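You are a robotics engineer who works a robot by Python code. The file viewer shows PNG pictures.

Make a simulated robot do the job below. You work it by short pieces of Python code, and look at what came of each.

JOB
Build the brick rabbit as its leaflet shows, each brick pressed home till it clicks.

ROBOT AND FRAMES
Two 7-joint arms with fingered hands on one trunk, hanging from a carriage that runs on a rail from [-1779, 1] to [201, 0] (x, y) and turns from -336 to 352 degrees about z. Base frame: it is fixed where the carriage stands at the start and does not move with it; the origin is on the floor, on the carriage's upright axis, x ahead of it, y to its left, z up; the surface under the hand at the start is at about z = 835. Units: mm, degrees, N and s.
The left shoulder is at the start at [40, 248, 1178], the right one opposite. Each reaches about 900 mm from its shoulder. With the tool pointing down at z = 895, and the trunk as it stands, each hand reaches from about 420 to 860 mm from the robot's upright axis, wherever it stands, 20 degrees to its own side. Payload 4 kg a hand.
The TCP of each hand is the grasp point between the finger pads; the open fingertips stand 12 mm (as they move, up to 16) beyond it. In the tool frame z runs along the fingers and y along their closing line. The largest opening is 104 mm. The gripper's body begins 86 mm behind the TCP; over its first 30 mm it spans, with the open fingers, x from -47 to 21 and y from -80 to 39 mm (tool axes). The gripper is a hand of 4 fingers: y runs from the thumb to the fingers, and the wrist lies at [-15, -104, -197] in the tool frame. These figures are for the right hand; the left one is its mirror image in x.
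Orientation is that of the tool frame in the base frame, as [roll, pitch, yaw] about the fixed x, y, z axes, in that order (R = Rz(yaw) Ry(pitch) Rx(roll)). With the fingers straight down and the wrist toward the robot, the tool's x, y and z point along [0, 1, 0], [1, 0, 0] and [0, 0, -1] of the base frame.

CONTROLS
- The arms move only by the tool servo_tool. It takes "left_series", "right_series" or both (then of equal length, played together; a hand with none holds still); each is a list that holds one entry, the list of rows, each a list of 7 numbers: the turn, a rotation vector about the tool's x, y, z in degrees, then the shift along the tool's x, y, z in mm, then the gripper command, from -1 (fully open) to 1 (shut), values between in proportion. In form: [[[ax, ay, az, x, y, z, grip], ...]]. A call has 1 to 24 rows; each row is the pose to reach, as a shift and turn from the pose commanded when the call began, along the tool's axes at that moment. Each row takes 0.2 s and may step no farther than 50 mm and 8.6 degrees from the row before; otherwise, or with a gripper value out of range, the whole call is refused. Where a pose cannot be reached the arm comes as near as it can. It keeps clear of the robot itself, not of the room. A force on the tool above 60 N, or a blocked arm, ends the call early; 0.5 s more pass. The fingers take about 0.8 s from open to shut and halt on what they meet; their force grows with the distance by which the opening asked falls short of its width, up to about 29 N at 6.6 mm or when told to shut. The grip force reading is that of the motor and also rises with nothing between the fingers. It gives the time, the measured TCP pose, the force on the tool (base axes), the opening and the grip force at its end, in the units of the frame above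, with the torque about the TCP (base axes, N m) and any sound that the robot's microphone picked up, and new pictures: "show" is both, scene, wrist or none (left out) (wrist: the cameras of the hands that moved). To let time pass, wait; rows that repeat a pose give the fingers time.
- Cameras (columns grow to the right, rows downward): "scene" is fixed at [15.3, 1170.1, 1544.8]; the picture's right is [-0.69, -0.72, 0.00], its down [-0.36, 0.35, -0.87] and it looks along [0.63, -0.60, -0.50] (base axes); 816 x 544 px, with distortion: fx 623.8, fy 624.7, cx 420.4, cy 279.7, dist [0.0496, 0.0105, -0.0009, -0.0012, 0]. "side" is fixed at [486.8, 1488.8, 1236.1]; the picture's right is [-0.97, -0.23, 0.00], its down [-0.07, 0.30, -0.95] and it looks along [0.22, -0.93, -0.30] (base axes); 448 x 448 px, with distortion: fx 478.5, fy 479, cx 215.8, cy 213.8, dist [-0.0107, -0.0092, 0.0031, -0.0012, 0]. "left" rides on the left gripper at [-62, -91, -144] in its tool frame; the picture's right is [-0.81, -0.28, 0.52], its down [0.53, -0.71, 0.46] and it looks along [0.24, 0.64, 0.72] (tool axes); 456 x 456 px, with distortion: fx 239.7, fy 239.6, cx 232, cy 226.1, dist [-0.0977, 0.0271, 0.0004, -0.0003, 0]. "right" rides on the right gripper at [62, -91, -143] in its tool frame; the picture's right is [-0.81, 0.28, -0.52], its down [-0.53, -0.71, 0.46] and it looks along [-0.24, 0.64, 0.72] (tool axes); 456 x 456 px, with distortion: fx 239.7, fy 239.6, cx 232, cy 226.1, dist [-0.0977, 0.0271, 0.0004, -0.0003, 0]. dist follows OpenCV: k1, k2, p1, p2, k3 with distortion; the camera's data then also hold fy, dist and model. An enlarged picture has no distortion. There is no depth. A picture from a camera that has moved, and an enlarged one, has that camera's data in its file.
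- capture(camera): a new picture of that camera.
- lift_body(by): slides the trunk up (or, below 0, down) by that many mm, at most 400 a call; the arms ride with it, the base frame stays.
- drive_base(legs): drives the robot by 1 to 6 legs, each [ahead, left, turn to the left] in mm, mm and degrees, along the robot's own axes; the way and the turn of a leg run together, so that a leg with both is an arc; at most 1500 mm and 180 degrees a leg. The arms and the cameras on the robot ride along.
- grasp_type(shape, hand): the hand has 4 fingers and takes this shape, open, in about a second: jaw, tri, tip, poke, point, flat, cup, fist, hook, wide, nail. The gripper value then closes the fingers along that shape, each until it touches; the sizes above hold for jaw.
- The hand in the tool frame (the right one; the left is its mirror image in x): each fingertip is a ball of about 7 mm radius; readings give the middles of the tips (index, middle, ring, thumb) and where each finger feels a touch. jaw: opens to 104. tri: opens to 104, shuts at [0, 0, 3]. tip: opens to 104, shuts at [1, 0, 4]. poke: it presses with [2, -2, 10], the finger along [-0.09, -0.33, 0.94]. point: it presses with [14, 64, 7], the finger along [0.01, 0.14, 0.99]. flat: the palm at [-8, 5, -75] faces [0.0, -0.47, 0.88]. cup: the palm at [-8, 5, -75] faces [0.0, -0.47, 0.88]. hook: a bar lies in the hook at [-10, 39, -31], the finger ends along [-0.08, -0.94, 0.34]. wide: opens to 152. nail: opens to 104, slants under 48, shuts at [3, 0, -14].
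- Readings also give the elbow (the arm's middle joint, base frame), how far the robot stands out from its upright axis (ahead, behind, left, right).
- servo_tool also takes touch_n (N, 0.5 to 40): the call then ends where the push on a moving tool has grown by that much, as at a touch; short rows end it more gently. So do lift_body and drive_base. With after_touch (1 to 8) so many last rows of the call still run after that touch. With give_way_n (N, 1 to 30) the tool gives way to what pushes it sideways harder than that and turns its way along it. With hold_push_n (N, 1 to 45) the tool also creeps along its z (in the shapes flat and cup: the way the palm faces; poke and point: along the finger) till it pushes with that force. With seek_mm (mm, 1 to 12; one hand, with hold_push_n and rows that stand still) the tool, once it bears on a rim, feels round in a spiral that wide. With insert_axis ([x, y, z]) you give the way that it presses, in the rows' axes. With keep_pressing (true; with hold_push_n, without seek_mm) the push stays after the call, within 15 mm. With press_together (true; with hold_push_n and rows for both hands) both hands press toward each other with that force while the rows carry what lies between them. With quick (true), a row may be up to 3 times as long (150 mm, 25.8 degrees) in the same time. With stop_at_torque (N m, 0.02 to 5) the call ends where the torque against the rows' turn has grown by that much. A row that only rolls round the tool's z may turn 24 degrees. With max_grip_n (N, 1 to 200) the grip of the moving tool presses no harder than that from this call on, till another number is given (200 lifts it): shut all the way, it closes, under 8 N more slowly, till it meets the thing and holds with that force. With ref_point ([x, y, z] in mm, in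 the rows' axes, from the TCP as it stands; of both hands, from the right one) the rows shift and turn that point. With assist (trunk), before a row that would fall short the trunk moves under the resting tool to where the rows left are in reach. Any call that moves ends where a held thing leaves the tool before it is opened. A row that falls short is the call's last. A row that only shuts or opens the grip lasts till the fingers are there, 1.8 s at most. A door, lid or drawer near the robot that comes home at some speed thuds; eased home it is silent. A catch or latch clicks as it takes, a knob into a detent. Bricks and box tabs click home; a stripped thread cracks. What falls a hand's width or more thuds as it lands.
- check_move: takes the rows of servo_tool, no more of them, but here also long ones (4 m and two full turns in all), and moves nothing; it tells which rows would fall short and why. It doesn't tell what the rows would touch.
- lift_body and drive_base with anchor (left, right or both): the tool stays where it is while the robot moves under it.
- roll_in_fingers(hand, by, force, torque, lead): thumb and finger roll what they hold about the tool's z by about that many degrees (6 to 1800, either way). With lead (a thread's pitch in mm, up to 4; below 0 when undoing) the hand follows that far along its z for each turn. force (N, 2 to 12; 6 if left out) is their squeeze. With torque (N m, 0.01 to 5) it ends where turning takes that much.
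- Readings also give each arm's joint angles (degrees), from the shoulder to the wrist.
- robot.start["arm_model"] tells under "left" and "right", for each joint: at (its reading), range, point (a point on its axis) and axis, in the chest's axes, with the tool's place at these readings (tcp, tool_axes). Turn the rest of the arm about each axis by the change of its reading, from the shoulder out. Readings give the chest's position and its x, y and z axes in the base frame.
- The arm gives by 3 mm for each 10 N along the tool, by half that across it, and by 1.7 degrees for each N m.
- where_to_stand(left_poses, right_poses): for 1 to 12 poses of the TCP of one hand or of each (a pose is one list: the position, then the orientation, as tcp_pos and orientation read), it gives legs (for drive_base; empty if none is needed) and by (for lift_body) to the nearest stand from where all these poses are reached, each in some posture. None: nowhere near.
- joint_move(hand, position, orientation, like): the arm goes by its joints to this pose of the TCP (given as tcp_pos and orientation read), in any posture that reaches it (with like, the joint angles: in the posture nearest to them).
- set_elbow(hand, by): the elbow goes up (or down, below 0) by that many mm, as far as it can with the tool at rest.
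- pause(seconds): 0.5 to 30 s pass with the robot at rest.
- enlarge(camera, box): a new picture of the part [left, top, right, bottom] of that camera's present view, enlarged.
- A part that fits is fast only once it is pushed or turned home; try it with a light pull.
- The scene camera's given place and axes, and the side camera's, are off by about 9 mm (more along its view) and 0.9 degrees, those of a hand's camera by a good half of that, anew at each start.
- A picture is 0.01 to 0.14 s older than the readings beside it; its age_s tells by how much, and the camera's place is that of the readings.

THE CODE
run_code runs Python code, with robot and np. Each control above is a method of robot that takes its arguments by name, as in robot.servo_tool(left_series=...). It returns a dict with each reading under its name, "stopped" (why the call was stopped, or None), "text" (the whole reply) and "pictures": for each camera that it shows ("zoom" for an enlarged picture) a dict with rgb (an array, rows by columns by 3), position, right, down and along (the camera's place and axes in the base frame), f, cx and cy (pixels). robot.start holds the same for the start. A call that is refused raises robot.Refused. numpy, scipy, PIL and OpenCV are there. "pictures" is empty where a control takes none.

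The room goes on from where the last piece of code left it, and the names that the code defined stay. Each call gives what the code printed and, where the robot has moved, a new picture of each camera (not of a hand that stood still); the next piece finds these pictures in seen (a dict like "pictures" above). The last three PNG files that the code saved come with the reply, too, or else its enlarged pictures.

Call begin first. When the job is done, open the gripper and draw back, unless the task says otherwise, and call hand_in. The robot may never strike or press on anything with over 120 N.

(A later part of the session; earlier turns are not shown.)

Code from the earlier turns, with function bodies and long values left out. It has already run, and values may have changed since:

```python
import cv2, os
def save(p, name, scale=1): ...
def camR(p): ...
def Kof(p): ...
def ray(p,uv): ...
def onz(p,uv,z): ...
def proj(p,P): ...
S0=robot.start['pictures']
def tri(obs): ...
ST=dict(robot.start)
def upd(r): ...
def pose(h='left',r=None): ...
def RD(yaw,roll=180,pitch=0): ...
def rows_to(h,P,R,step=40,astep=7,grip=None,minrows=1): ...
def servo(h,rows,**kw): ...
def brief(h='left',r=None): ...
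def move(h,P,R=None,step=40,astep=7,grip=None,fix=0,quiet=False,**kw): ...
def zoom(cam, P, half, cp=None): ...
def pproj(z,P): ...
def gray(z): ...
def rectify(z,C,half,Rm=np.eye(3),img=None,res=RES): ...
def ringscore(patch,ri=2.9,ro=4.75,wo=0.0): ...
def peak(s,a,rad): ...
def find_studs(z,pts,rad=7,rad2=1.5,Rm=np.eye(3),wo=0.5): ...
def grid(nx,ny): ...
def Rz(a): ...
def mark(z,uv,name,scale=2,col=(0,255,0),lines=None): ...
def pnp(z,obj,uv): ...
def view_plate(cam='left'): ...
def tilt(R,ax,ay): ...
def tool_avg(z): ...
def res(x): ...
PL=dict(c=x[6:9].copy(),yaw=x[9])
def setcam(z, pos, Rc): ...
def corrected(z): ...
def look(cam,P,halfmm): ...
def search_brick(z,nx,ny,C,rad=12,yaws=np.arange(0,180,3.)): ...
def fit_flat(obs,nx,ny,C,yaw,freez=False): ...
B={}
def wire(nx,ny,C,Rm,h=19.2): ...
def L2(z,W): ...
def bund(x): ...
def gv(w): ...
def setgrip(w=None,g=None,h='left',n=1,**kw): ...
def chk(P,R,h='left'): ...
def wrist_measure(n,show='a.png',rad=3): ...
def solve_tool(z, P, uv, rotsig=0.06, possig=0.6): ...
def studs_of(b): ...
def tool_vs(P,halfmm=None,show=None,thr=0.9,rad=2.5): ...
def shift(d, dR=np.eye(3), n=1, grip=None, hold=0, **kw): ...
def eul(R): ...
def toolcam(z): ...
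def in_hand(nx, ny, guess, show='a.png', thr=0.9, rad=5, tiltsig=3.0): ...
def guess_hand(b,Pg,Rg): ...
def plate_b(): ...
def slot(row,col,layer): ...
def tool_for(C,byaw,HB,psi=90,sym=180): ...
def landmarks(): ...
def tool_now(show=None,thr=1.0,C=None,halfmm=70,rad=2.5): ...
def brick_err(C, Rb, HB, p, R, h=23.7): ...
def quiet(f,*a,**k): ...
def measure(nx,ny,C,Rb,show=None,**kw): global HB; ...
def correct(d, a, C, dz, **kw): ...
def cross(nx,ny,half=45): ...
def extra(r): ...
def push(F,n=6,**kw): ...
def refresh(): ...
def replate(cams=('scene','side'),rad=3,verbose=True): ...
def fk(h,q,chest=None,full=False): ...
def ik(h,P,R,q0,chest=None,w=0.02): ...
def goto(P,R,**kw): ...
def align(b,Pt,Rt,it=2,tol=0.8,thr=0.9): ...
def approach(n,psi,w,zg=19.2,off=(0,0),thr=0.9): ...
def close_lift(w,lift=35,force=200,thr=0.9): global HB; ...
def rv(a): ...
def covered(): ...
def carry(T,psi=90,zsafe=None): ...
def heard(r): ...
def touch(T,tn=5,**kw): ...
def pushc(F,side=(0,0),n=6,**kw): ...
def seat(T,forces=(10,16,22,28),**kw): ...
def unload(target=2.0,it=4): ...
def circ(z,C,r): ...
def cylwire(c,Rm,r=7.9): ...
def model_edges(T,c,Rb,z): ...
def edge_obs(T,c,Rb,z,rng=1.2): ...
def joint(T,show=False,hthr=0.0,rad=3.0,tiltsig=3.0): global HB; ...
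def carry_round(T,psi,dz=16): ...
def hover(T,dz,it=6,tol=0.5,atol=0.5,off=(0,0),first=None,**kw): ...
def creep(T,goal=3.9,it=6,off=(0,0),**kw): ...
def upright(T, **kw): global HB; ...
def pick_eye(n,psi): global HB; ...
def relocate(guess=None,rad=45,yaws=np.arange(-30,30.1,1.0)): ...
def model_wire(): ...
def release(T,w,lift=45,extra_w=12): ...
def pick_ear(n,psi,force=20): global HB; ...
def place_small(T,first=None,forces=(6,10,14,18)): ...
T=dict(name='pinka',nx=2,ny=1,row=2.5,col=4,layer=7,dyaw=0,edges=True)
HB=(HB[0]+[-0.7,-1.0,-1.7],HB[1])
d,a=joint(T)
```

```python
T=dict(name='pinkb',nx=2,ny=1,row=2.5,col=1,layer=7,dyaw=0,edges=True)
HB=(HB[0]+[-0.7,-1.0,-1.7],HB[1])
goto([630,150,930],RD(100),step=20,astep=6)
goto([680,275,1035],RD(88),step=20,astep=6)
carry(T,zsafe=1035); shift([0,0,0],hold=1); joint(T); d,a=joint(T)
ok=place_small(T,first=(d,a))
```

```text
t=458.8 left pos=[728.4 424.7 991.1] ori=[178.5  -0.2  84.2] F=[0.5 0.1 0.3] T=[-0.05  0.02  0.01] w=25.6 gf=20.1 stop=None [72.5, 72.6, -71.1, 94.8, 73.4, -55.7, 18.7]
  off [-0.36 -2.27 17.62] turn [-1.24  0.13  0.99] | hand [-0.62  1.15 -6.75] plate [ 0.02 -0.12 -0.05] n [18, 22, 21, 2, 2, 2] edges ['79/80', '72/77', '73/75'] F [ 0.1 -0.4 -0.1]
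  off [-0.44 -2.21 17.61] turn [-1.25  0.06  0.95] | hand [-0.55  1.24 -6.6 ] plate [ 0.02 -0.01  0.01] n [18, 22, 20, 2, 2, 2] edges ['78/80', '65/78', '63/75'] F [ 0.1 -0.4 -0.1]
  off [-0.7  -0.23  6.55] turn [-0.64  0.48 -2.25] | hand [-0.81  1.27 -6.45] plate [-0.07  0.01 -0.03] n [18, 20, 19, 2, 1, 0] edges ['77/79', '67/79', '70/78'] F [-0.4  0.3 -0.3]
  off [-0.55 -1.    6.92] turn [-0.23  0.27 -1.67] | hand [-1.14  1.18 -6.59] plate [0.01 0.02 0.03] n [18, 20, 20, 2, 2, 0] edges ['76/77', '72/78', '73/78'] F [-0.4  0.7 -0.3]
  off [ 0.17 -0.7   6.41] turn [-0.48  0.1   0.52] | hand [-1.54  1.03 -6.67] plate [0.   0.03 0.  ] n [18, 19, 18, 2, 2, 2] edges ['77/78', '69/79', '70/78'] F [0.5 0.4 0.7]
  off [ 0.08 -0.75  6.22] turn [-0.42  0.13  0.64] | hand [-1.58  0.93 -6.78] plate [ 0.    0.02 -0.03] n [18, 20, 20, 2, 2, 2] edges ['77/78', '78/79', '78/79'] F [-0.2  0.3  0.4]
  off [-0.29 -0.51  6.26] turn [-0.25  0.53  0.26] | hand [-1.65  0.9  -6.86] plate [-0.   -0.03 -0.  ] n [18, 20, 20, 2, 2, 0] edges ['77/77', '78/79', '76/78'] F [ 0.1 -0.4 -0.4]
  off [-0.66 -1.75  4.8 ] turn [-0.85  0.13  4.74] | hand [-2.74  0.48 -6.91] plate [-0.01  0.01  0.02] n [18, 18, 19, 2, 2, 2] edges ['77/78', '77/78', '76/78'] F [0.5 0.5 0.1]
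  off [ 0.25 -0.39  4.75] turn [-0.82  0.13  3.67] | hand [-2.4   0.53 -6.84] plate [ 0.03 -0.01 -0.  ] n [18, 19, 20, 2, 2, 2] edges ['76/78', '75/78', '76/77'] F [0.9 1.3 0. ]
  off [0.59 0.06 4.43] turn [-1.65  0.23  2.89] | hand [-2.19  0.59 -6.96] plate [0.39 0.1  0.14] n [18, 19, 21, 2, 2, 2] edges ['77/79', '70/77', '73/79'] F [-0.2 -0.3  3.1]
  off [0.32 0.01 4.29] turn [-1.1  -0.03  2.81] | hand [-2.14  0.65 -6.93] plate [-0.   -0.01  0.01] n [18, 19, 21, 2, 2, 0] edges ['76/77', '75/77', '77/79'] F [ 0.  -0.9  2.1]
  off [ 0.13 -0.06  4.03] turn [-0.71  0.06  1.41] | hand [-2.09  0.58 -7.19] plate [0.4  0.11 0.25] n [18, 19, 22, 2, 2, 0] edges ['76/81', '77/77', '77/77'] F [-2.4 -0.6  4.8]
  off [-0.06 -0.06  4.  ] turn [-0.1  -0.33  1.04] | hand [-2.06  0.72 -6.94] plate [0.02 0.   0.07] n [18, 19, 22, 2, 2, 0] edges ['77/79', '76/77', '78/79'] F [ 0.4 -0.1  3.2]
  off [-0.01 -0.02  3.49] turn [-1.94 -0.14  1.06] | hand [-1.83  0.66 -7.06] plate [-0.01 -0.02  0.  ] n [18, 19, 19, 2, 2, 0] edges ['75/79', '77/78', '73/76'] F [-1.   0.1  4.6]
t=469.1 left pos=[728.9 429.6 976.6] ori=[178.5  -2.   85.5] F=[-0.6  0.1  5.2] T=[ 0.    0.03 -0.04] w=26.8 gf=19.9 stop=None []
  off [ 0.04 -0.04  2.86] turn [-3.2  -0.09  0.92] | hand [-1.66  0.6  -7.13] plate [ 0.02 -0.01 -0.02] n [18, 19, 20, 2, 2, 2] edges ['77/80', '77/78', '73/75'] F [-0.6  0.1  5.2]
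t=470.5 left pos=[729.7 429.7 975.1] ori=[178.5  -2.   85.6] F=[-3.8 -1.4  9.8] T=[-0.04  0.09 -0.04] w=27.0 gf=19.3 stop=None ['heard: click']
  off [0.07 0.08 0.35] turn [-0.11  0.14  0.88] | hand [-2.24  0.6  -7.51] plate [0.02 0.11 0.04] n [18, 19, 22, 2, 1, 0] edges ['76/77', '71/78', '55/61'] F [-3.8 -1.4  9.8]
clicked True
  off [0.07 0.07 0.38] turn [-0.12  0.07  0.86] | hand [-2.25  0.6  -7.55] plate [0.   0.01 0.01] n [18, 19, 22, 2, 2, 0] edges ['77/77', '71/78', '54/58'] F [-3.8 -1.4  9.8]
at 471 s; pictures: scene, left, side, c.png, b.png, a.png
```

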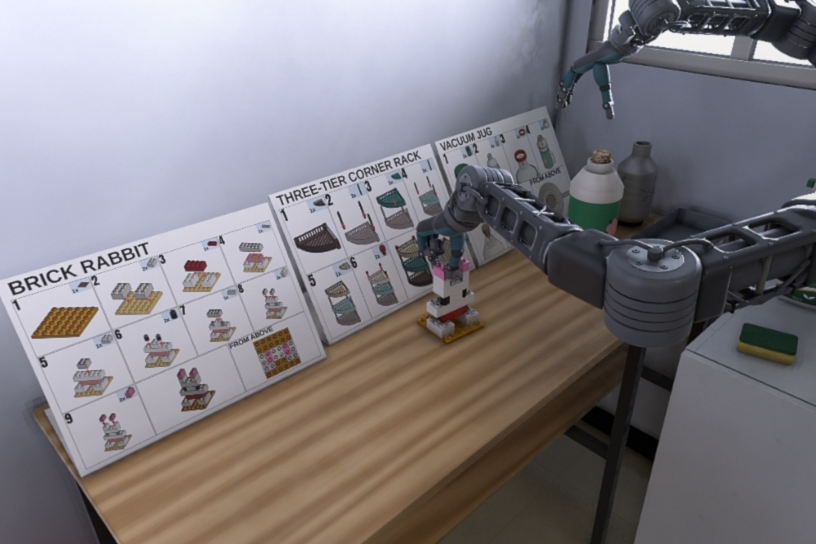

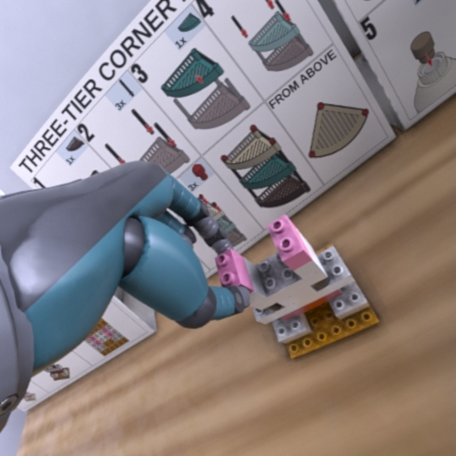

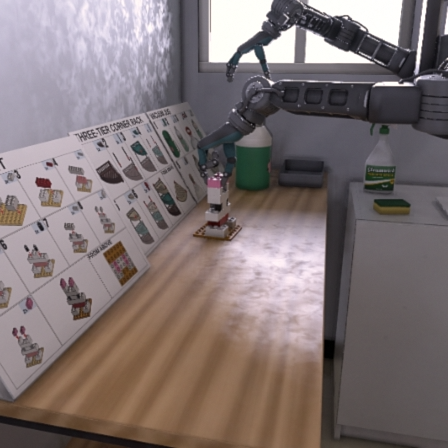

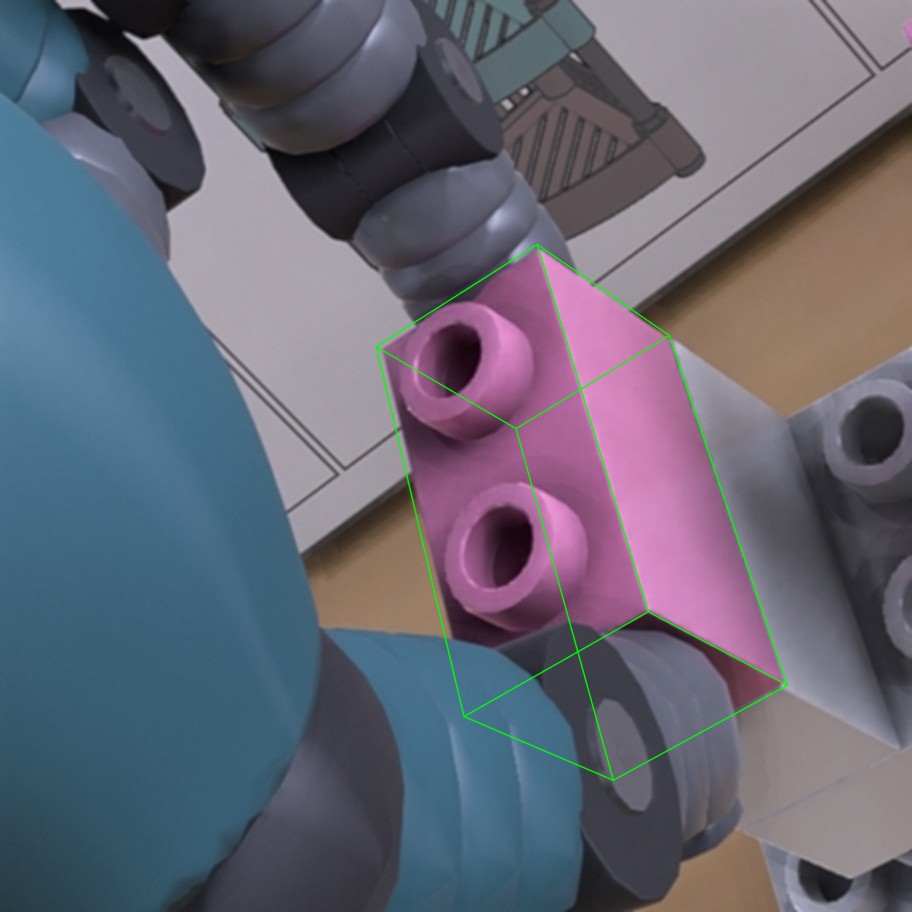

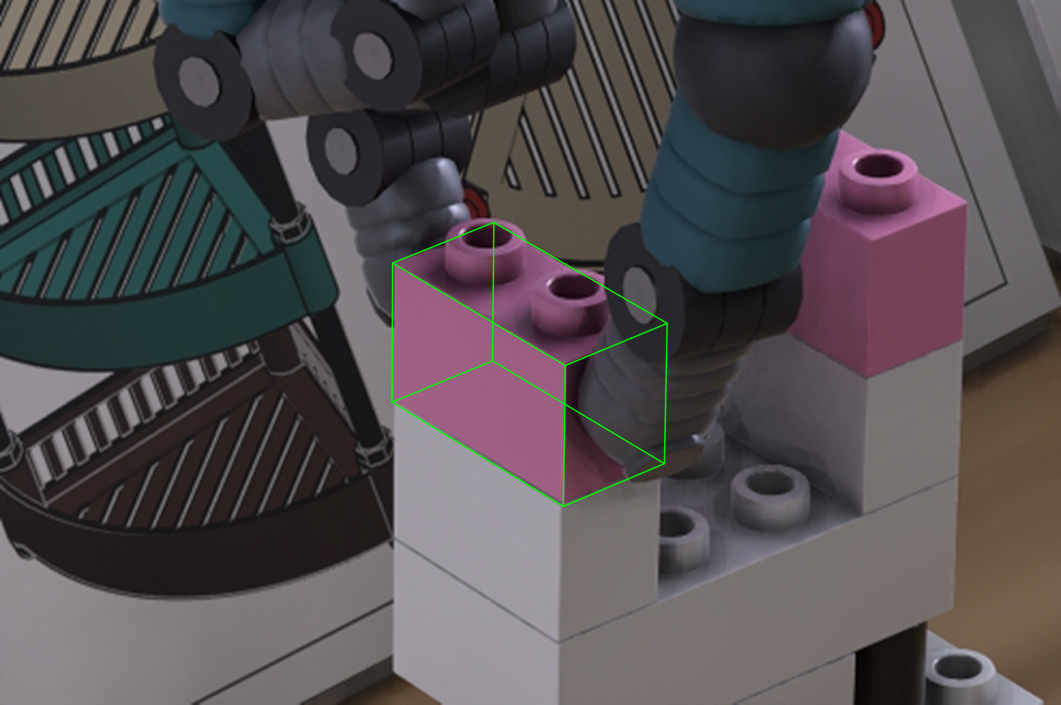

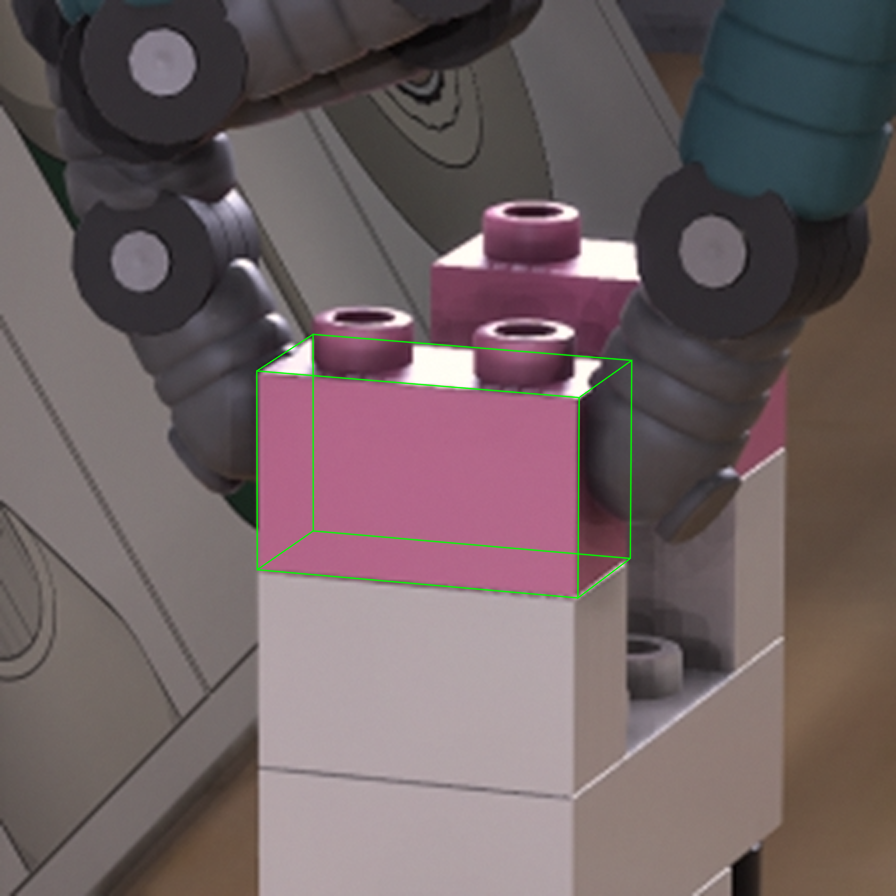

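```python
obs=release(T,32,lift=55)
goto([640,420,1045],RD(85),step=20)
goto([560,400,1040],RD(88),step=20,grip=-1.0)
r=upd(robot.pause(seconds=2)); print(brief(),heard(r))
obs=replate()
for (z,uv,ok),nm,s in zip(obs,('d.png','e.png'),(1.6,2)): mark(z,[],nm,s)
save(look('left',PL['c']+[0,0,65],95),'c.png',2)
```

```text
unload [-0.79 -0.98  7.1 ] []
  unload [ 0.43 -0.96  5.02] []
t=474.5 left pos=[729.7 429.5 972.6] ori=[178.7  -2.2  85.8] F=[0.4 0.2 0.8] T=[ 0.01 -0.01  0.  ] w=44.3 gf=0.0 stop=None []
t=477.2 left pos=[ 728.7  429.6 1027.2] ori=[178.7  -2.2  85.8] F=[ 0.4 -0.4  0.6] T=[-0.03 -0.01  0.02] w=44.7 gf=0.0 stop=None []
plate moved [ 0.2  -0.33  3.26] now [727.66 402.81 845.8 ] -3.41 n [11, 8] med 0.053
    w23b image residual mm (right, down) [array([ 0.05, -0.03]), array([0.05, 0.04])]
    w26 image residual mm (right, down) [array([-0.04,  0.02]), None]
    w24 image residual mm (right, down) [array([ 0.06, -0.  ]), None]
    pinka image residual mm (right, down) [array([-0.12,  0.11]), array([-0.02,  0.17])]
t=482.0 left pos=[ 559.   401.2 1042.1] ori=[-179.9   -0.1   87.8] F=[ 0.3 -0.4  0.2] T=[-0.02 -0.01  0.02] w=91.5 gf=0.1 stop=None []
plate moved [-0.02  0.09  0.09] now [727.63 402.9  845.8 ] -3.32 n [23, 23] med 0.055
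    w23a image residual mm (right, down) [array([ 0.01, -0.02]), array([-0.06, -0.07])]
    w23b image residual mm (right, down) [array([ 0.07, -0.02]), array([0.03, 0.05])]
    w26 image residual mm (right, down) [array([0.17, 0.1 ]), array([-0.02,  0.08])]
    w24 image residual mm (right, down) [array([0.05, 0.07]), None]
    pinka image residual mm (right, down) [array([-0.09,  0.15]), array([-0.03,  0.16])]
    pinkb image residual mm (right, down) [array([-0.19,  0.11]), array([-0.22,  0.11])]
at 486 s; pictures: scene, left, side, d.png, e.png, c.png
```

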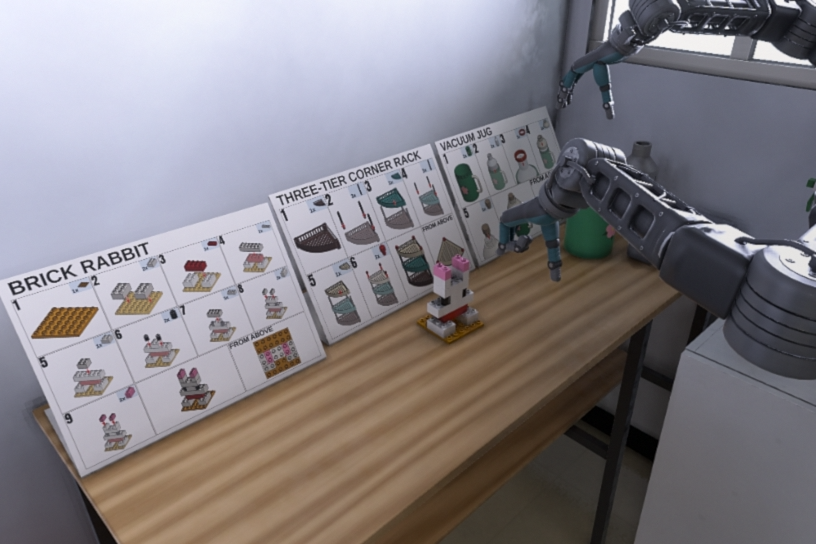

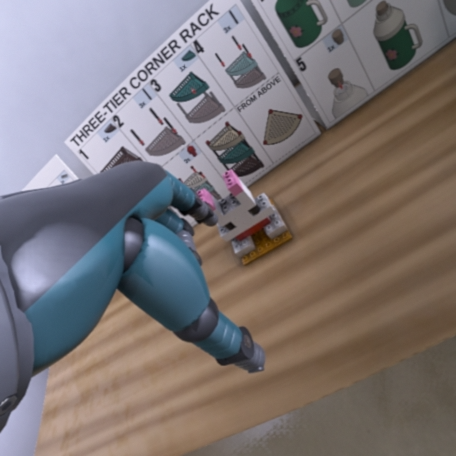

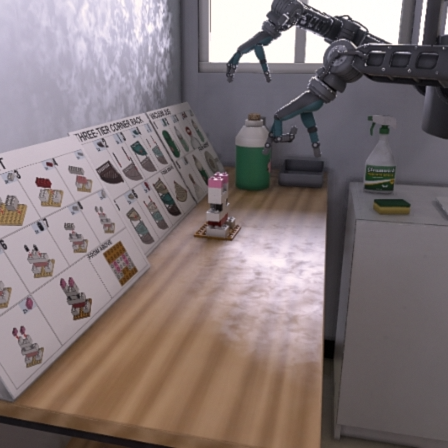

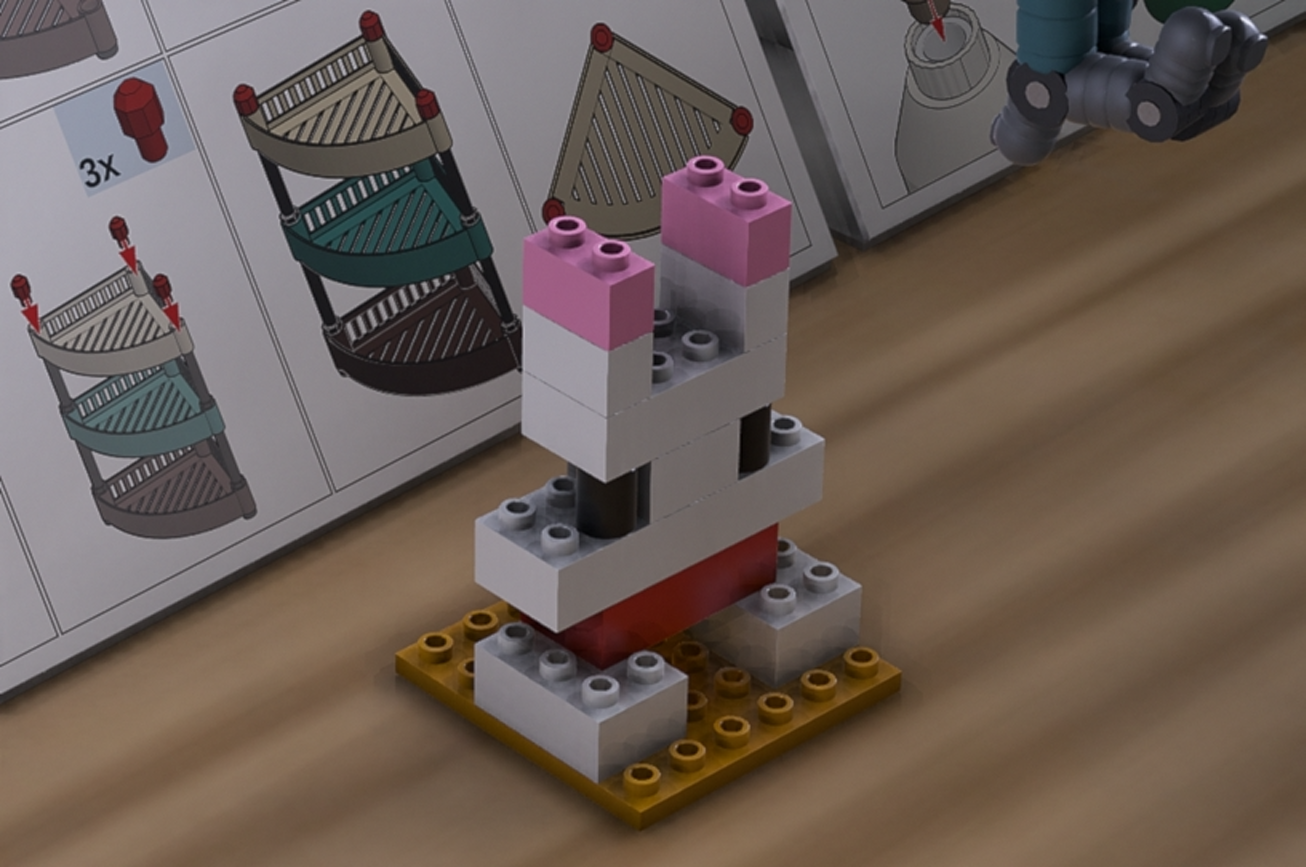

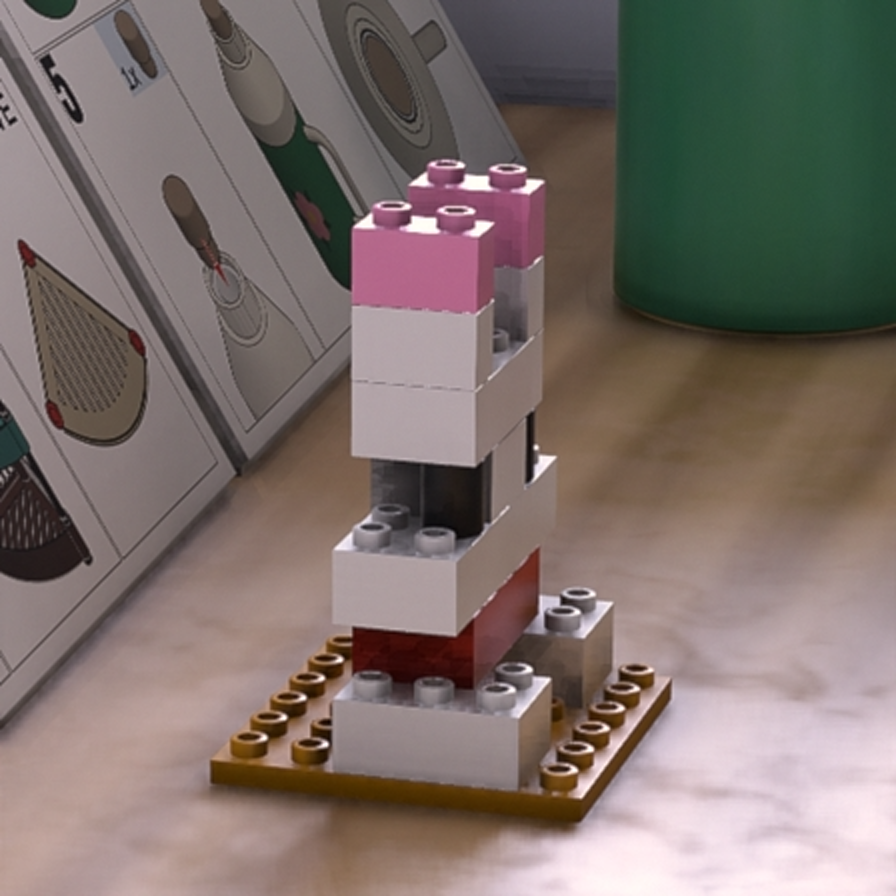

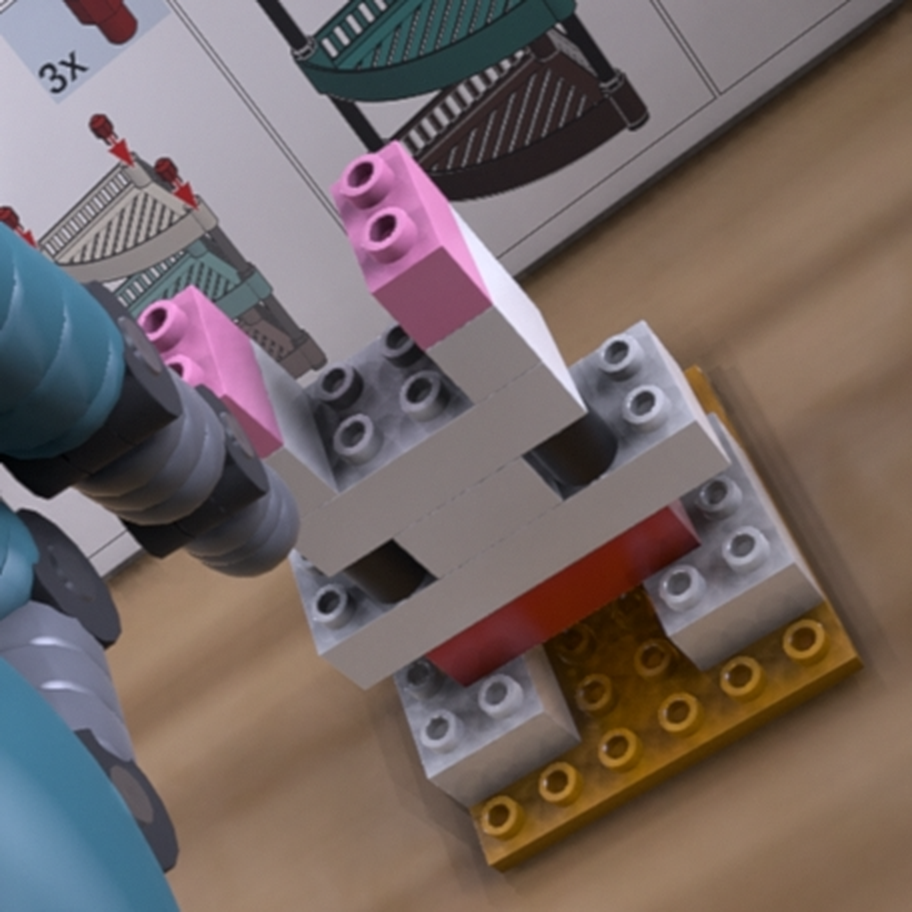

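```python
goto([545,480,1080],RD(88),step=20)
for cam,nm in(('side','a.png'),('scene','b.png')):
    now=robot.capture(camera=cam)['pictures'][cam]['rgb'].astype(float); st=S0[cam]['rgb'].astype(float)
    now*=st.mean((0,1))/now.mean((0,1))
    df=np.clip(np.abs(cv2.GaussianBlur(now,(0,0),0.8)-cv2.GaussianBlur(st,(0,0),0.8))*5,0,255)
    save(np.hstack([now.clip(0,255),df]),nm,1.6 if cam=='side' else 1)
```

```text
at 490 s; pictures: scene, left, side, a.png, b.png
```

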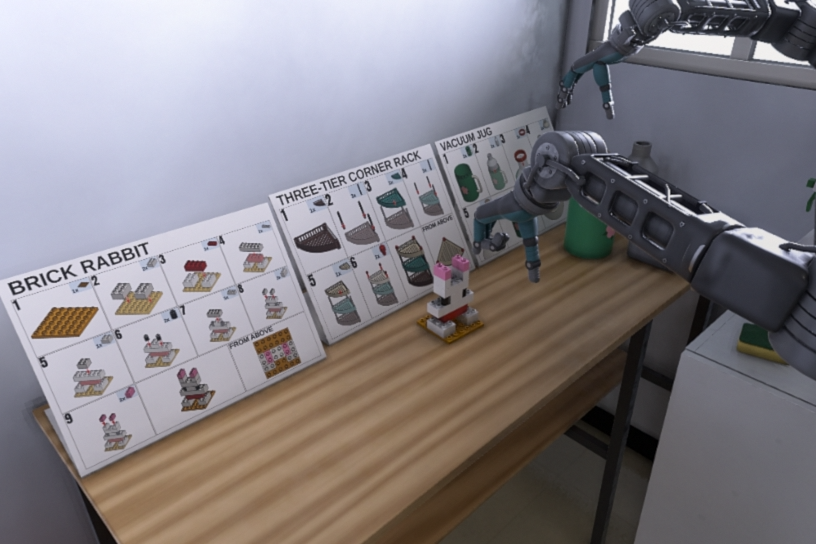

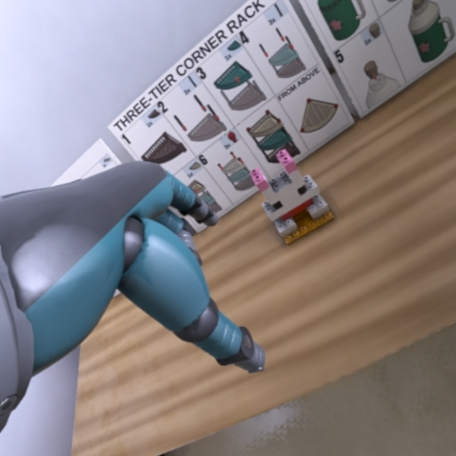

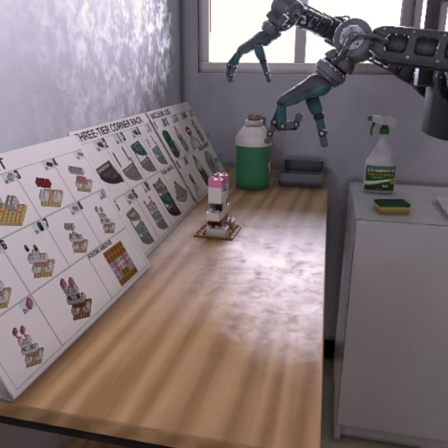

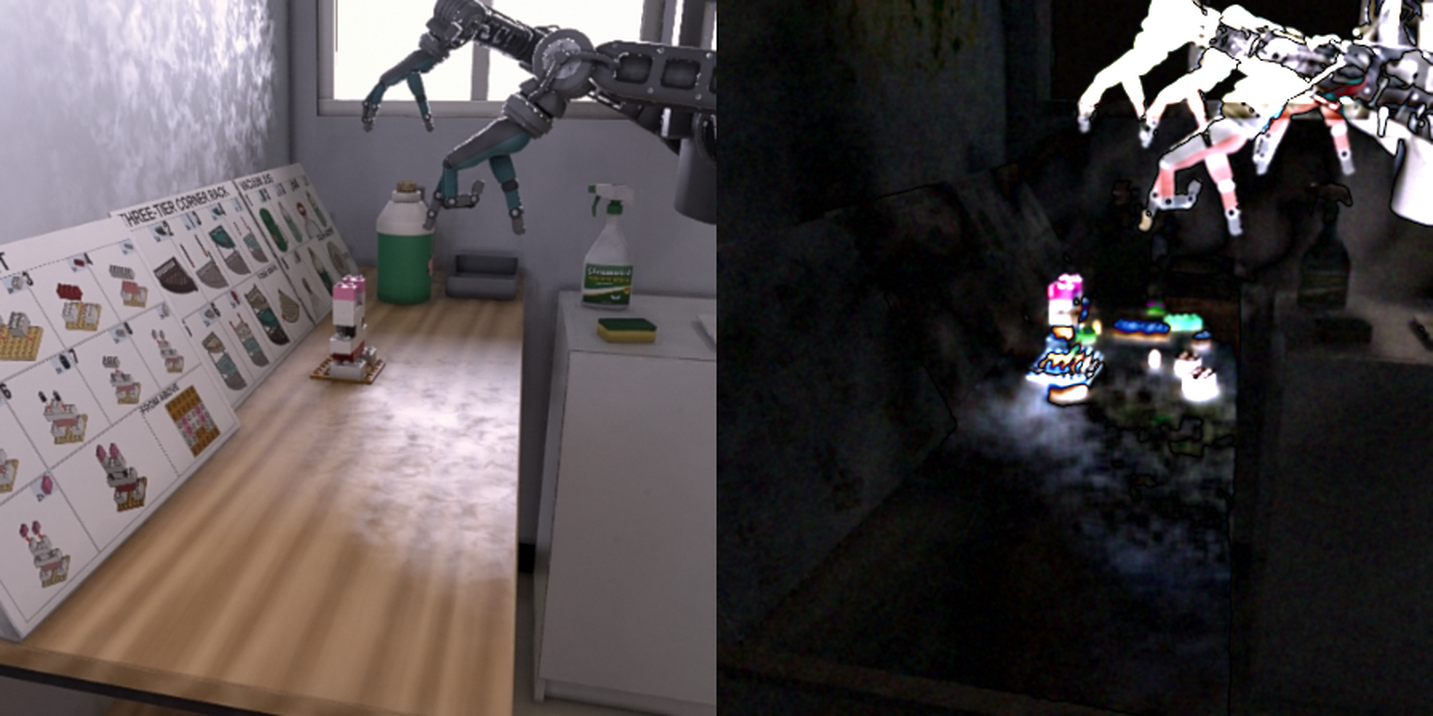

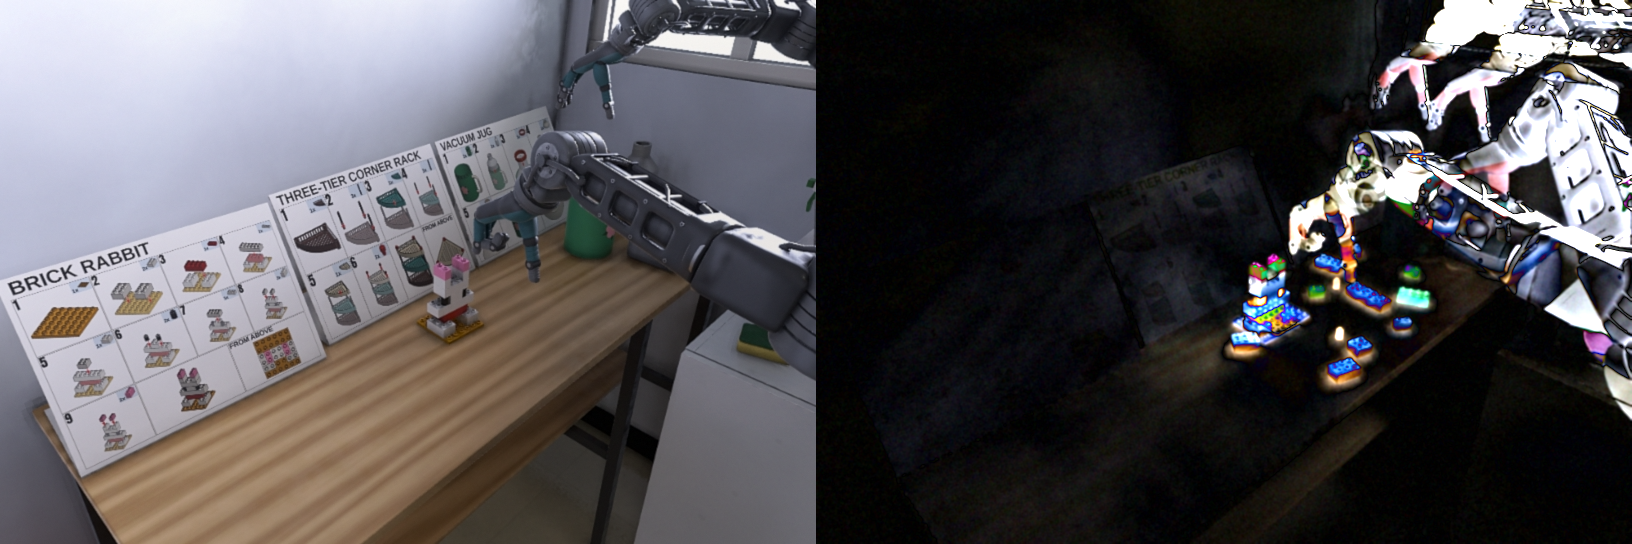

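Request:
hand_in()

```text
Handed in.
```

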